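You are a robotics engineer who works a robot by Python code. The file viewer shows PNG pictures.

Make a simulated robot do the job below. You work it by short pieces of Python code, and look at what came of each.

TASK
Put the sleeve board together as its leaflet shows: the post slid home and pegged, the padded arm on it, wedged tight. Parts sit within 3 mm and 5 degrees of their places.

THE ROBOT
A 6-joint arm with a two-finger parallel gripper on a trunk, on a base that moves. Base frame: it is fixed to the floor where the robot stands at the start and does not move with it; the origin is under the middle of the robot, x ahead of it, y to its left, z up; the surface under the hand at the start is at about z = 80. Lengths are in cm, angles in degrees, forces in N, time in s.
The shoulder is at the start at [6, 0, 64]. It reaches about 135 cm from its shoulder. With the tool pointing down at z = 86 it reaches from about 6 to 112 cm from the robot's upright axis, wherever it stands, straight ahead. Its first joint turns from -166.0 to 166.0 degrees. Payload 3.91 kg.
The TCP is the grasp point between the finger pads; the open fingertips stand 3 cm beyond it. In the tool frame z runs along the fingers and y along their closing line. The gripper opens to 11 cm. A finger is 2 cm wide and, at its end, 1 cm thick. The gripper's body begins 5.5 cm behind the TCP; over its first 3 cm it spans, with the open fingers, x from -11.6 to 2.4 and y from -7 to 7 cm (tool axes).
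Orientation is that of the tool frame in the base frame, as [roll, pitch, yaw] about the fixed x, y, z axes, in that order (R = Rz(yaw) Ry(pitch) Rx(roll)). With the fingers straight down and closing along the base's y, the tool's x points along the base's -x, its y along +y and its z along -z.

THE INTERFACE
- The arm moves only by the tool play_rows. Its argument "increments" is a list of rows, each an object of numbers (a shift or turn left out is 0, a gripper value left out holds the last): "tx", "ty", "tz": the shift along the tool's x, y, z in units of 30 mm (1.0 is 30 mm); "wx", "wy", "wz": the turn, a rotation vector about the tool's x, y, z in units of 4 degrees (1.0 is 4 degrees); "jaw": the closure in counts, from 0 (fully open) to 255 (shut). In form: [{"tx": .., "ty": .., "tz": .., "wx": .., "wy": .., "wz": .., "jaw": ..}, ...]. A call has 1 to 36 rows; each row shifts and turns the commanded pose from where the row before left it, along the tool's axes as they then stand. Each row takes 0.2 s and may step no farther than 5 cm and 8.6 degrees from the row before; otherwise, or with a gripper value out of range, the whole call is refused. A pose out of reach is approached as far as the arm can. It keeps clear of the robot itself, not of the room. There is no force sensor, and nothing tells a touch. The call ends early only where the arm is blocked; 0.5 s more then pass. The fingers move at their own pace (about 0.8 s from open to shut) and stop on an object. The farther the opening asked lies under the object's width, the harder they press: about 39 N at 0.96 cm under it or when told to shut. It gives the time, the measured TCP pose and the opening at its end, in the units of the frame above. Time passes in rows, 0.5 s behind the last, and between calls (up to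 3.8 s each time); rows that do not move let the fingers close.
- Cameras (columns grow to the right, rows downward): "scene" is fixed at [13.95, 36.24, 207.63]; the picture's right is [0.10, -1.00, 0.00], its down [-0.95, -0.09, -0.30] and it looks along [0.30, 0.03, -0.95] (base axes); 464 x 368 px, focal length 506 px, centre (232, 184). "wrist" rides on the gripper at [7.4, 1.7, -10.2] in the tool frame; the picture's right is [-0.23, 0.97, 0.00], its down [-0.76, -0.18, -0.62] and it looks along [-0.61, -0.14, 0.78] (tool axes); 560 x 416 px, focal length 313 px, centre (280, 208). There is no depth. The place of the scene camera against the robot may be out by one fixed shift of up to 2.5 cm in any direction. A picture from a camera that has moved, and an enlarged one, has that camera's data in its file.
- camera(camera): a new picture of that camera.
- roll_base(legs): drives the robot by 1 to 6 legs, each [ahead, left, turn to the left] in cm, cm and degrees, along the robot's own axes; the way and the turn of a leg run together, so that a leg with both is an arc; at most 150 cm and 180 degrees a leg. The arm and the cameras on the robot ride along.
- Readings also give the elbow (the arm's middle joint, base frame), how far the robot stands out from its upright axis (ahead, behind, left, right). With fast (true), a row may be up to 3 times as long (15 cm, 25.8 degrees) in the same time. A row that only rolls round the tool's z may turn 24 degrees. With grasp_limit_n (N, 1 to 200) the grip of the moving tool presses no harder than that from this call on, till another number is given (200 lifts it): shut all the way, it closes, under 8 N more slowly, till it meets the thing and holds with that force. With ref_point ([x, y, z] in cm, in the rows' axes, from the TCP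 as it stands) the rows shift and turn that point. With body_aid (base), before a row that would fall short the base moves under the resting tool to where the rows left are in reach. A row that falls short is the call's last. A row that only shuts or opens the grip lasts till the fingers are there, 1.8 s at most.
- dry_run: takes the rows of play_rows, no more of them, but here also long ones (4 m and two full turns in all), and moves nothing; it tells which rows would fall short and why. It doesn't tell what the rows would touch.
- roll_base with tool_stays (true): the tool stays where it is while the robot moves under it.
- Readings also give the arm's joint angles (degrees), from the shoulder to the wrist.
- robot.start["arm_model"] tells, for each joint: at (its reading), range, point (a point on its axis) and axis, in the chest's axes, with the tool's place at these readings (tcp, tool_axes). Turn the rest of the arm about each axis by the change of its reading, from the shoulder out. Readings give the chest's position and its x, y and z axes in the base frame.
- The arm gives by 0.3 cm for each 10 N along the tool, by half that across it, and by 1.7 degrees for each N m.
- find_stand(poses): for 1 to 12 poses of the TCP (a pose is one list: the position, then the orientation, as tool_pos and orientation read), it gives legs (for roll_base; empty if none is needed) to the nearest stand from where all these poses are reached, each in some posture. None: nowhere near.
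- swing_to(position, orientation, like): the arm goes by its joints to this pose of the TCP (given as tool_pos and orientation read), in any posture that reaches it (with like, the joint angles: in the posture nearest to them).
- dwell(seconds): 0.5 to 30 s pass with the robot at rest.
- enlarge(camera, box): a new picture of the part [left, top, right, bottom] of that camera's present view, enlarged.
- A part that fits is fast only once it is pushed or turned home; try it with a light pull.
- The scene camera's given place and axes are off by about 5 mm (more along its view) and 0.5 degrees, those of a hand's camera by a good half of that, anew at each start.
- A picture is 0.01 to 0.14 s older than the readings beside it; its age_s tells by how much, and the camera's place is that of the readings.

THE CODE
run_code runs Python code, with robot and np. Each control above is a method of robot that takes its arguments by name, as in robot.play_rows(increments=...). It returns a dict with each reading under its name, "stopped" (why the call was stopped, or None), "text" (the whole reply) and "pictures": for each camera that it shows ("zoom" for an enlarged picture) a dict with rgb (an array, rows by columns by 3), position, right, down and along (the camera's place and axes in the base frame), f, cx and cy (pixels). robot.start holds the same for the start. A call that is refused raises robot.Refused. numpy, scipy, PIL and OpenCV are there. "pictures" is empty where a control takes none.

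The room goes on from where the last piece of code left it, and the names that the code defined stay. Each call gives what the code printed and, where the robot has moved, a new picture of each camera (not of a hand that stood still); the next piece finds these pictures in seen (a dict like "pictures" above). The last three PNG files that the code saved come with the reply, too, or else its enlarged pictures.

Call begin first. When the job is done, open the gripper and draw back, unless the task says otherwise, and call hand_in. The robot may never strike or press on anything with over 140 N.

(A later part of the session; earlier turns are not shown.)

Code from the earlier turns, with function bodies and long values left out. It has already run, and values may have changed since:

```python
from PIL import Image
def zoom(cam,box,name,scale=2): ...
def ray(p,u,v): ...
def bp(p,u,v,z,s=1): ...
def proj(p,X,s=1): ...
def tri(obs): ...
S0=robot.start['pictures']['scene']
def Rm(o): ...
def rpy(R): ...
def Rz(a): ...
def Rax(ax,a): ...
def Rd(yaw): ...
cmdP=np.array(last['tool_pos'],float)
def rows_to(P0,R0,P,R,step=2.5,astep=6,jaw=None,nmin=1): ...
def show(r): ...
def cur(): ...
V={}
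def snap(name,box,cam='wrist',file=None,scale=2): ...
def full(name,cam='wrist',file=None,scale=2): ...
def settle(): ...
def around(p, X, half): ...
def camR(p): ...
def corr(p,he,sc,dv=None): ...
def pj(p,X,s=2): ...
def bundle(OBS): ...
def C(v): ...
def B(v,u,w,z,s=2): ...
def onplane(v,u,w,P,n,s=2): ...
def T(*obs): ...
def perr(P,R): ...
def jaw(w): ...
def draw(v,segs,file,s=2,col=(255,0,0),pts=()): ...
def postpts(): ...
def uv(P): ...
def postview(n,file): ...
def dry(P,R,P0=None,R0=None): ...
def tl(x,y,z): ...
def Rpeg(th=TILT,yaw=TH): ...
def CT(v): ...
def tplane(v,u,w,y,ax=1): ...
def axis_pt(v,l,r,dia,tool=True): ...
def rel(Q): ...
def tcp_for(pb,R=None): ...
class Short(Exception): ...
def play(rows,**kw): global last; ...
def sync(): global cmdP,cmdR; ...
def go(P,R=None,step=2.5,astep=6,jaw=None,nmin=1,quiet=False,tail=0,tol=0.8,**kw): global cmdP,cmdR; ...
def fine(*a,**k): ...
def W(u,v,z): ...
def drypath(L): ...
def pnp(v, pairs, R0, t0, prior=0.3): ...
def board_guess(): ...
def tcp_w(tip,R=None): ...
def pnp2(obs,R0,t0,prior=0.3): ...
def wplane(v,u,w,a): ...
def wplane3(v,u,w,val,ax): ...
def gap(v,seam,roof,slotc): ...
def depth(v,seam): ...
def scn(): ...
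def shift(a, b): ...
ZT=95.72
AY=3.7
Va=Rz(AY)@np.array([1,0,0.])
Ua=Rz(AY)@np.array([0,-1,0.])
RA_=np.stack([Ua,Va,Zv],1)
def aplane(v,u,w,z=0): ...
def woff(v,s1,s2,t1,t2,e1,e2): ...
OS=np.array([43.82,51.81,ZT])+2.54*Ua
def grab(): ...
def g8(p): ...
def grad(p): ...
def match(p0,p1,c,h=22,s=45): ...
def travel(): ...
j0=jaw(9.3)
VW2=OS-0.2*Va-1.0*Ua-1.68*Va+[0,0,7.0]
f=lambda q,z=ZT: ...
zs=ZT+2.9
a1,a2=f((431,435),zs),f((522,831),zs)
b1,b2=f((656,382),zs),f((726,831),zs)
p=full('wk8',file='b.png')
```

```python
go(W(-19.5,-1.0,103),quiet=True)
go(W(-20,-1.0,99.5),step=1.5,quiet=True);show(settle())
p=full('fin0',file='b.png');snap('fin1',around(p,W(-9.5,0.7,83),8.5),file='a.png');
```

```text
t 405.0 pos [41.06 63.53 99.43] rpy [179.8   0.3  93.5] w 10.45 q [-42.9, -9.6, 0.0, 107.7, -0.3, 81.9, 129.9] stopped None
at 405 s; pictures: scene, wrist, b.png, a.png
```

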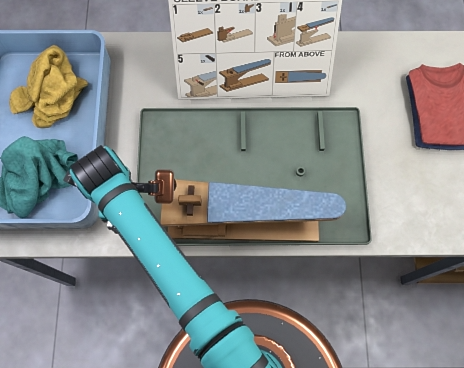

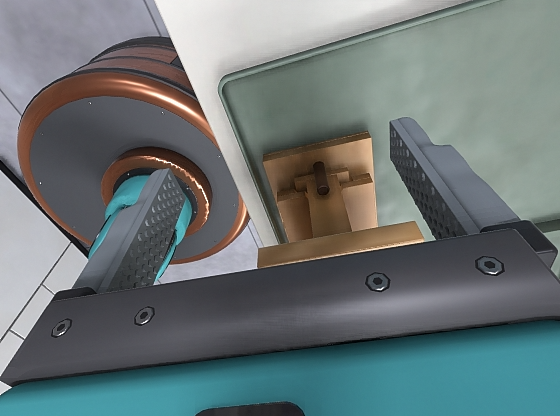

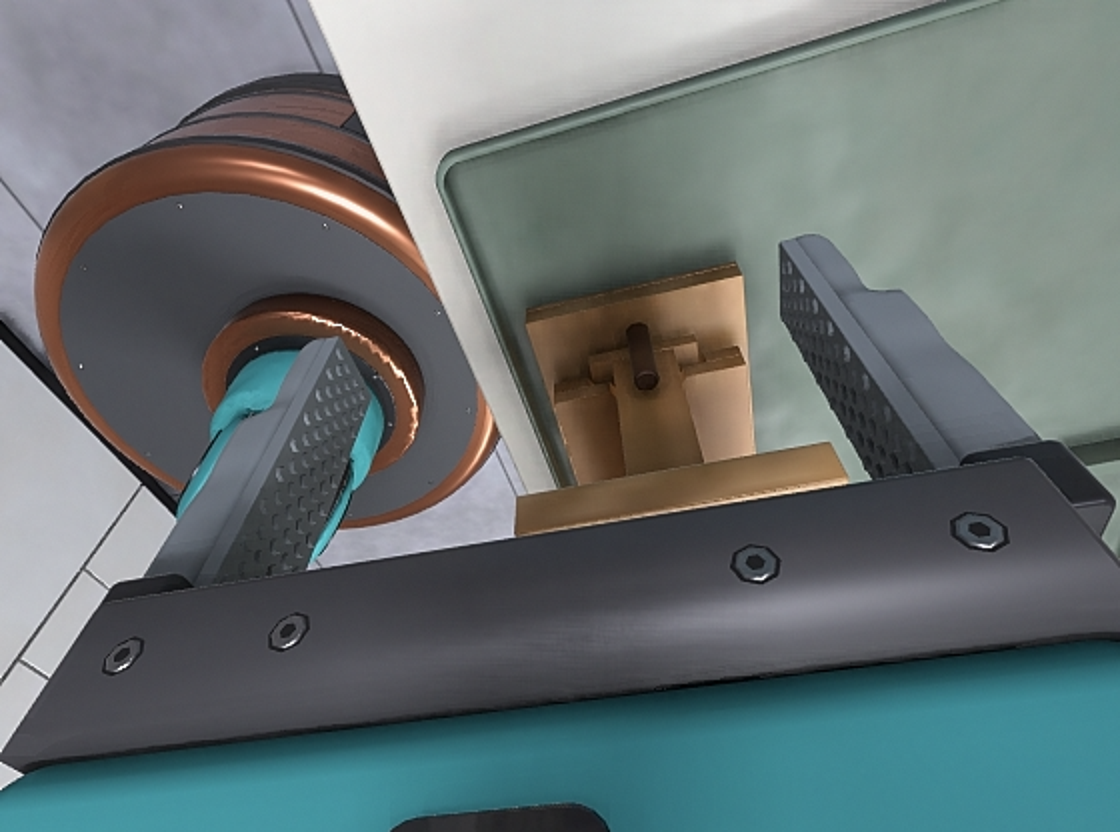

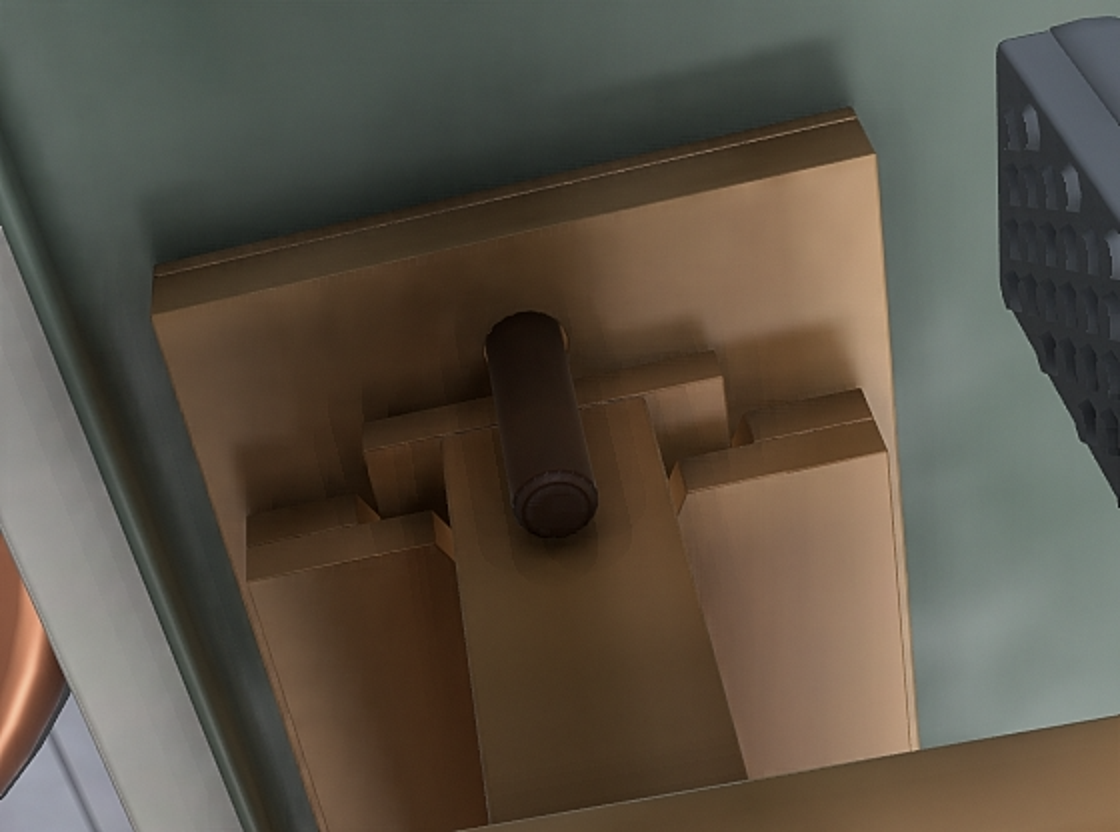

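```python
P,R=cur()
Rb,tb=pnp2([('fin1',(-12.65,-5.47,0),(152,316)),('fin1',(-12.65,5.47,0),(876,153)),('fin1',(-12.65,-5.47,-1.6),(155,265)),('fin1',(-12.65,5.47,-1.6),(850,107)),('fin1',(-8.68,-4.97,0),(247,517)),('fin1',(-8.68,-4.97,1.8),(246,583)),('fin1',(-8.68,4.97,0),(861,388)),('fin1',(-8.68,4.97,1.8),(887,451))],R.T@RA_,R.T@(W(0.5,0.4,81.98)-P),prior=0.8)
def bpl(v,u,w,val,ax):
    o,d=ray(CT(v),u/2,w/2);o=Rb.T@(o-tb);d=Rb.T@d;return o+d*(val-o[ax])/d[ax]
print('foot top',bpl('fin1',364,451,0.8,2),bpl('fin1',722,375,0.8,2))
print('foot bottom',bpl('fin1',362,423,0.1,2),bpl('fin1',714,351,0.1,2))
print('post edges low',bpl('fin1',443,437,-9.97,0),bpl('fin1',645,396,-9.97,0),'high',bpl('fin1',489,823,-9.92,0),bpl('fin1',747,778,-9.92,0))
print('peg top',bpl('fin1',556,510,-10.7,0),bpl('fin1',556,510,4.3,2))
print('arm end bottom',bpl('fin0',516,497,11.95,2),bpl('fin0',831,442,11.95,2))
```

```text
res [-1.  1.  0.  1. -1.  1.  1.  0. -0. -1.  1. -1. -1. -0.  1.  0.] d [ 0.17  0.11 -0.1   0.2  -0.56 -0.55]
foot top [-9.97 -2.76  0.8 ] [-9.98  2.8   0.8 ]
foot bottom [-10.03  -2.75   0.1 ] [-9.98  2.8   0.1 ]
post edges low [-9.97 -1.52  0.87] [-9.97  1.61  0.92] high [-9.92 -1.63  9.37] [-9.92  1.52  9.41]
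peg top [-10.7   -0.06   4.34] [-10.67  -0.06   4.3 ]
arm end bottom [-12.41  -5.49  11.95] [-12.27   5.55  11.95]
at 405 s; pictures: none, as the robot has not moved
```

```python
go(cmdP+[0,0,8],jaw=0,step=1.5,quiet=True,grasp_limit_n=200)
go(W(-7,-1,112),quiet=True);settle()
p=full('fin2');snap('fin3',around(p,OS+[0,0,0.3],6),file='b.png')
go([45,30,122],quiet=True)
go([38,0,122],quiet=True);show(settle())
snap('fin4',[125,85,385,260],cam='scene',file='a.png')
full('fin5',cam='scene')
im=np.dstack([S0['rgb'][...,1],V['fin5']['rgb'][...,1],V['fin5']['rgb'][...,1]])
Image.fromarray(im).resize((928,736),Image.BICUBIC).save('c.png')
```

```text
t 415.8 pos [ 37.99   0.15 122.32] rpy [179.9   0.2  93.5] w 11.0 q [42.1, -11.4, 0.0, 85.0, -0.1, 106.1, 44.7] stopped None
at 416 s; pictures: scene, wrist, b.png, a.png, c.png
```

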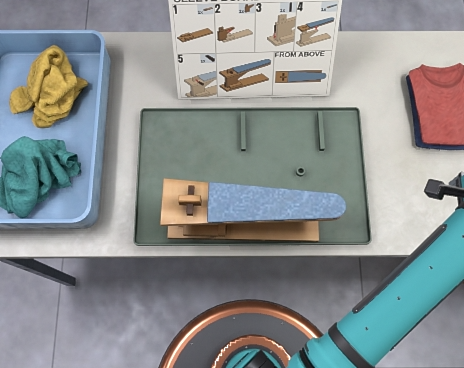

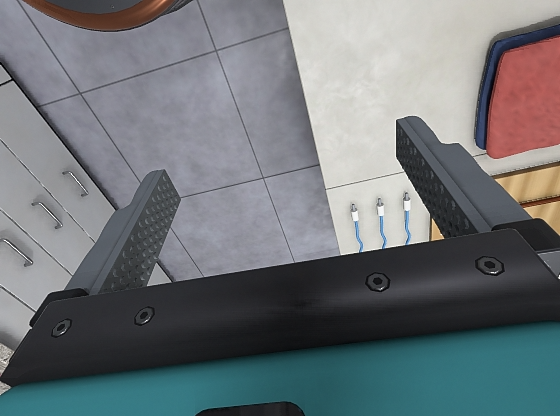

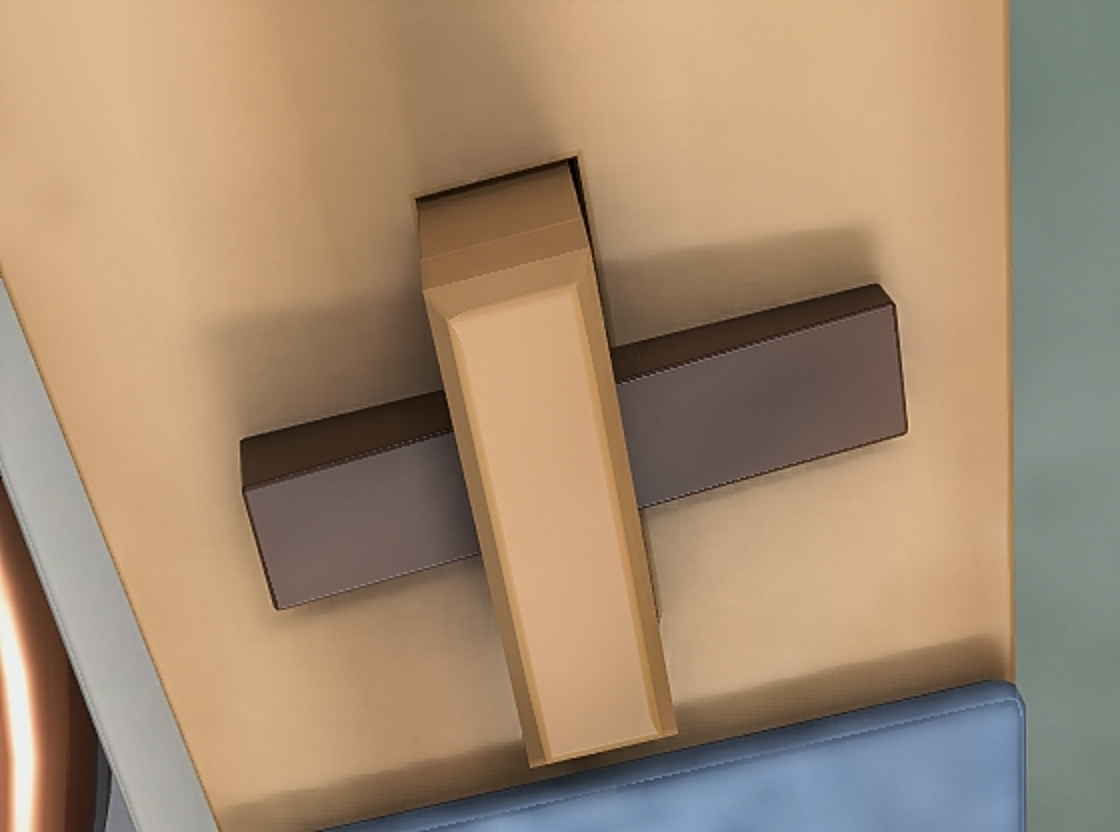

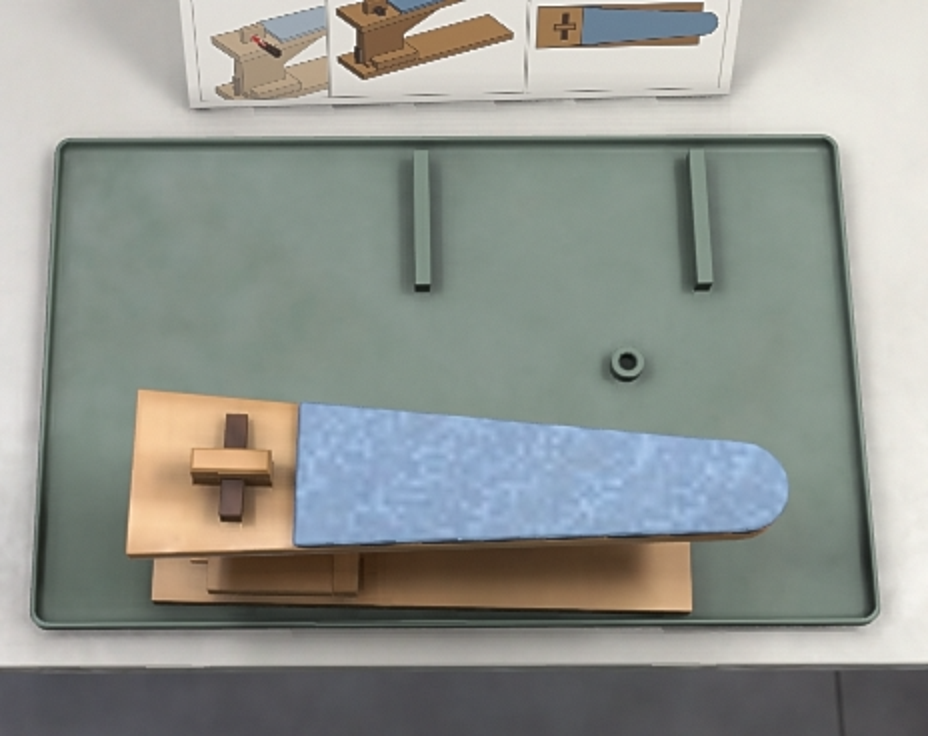

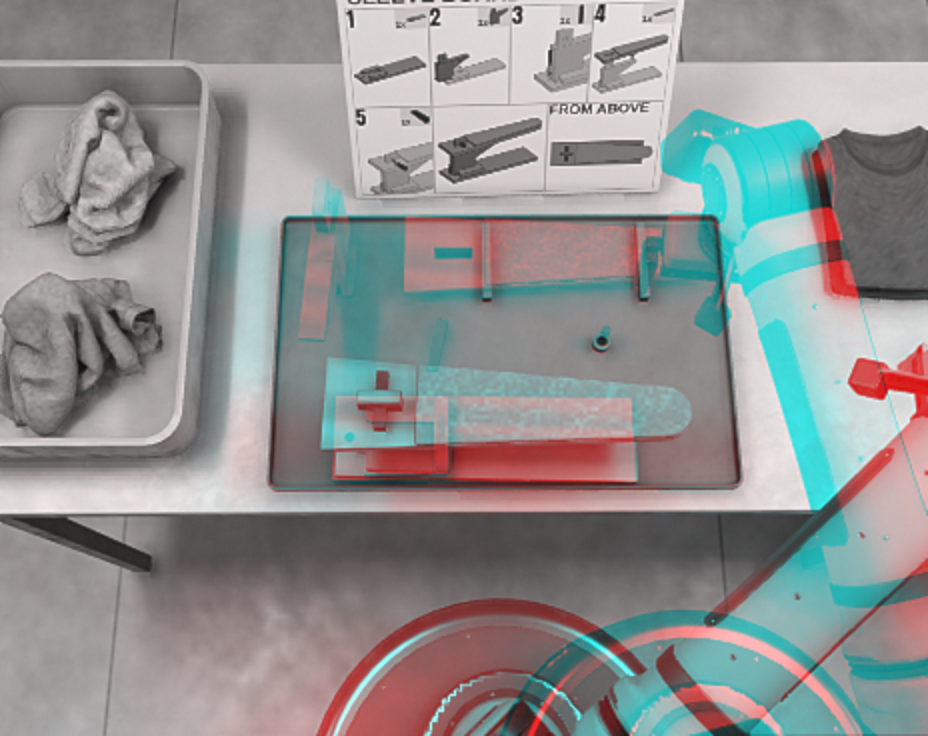

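```python
woff('fin3',(415,199),(578,156),(418,199),(568,160),(240,439),(879,282))
```

```text
fin3 len 6.99 dir 3.8  off slot 0.226 off tenon 0.264  slot w 1.71 tenon w 1.58 [43.72 51.77 95.72]
at 416 s; pictures: none, as the robot has not moved
```

Request:
hand_in()

```text
Handed in.
```

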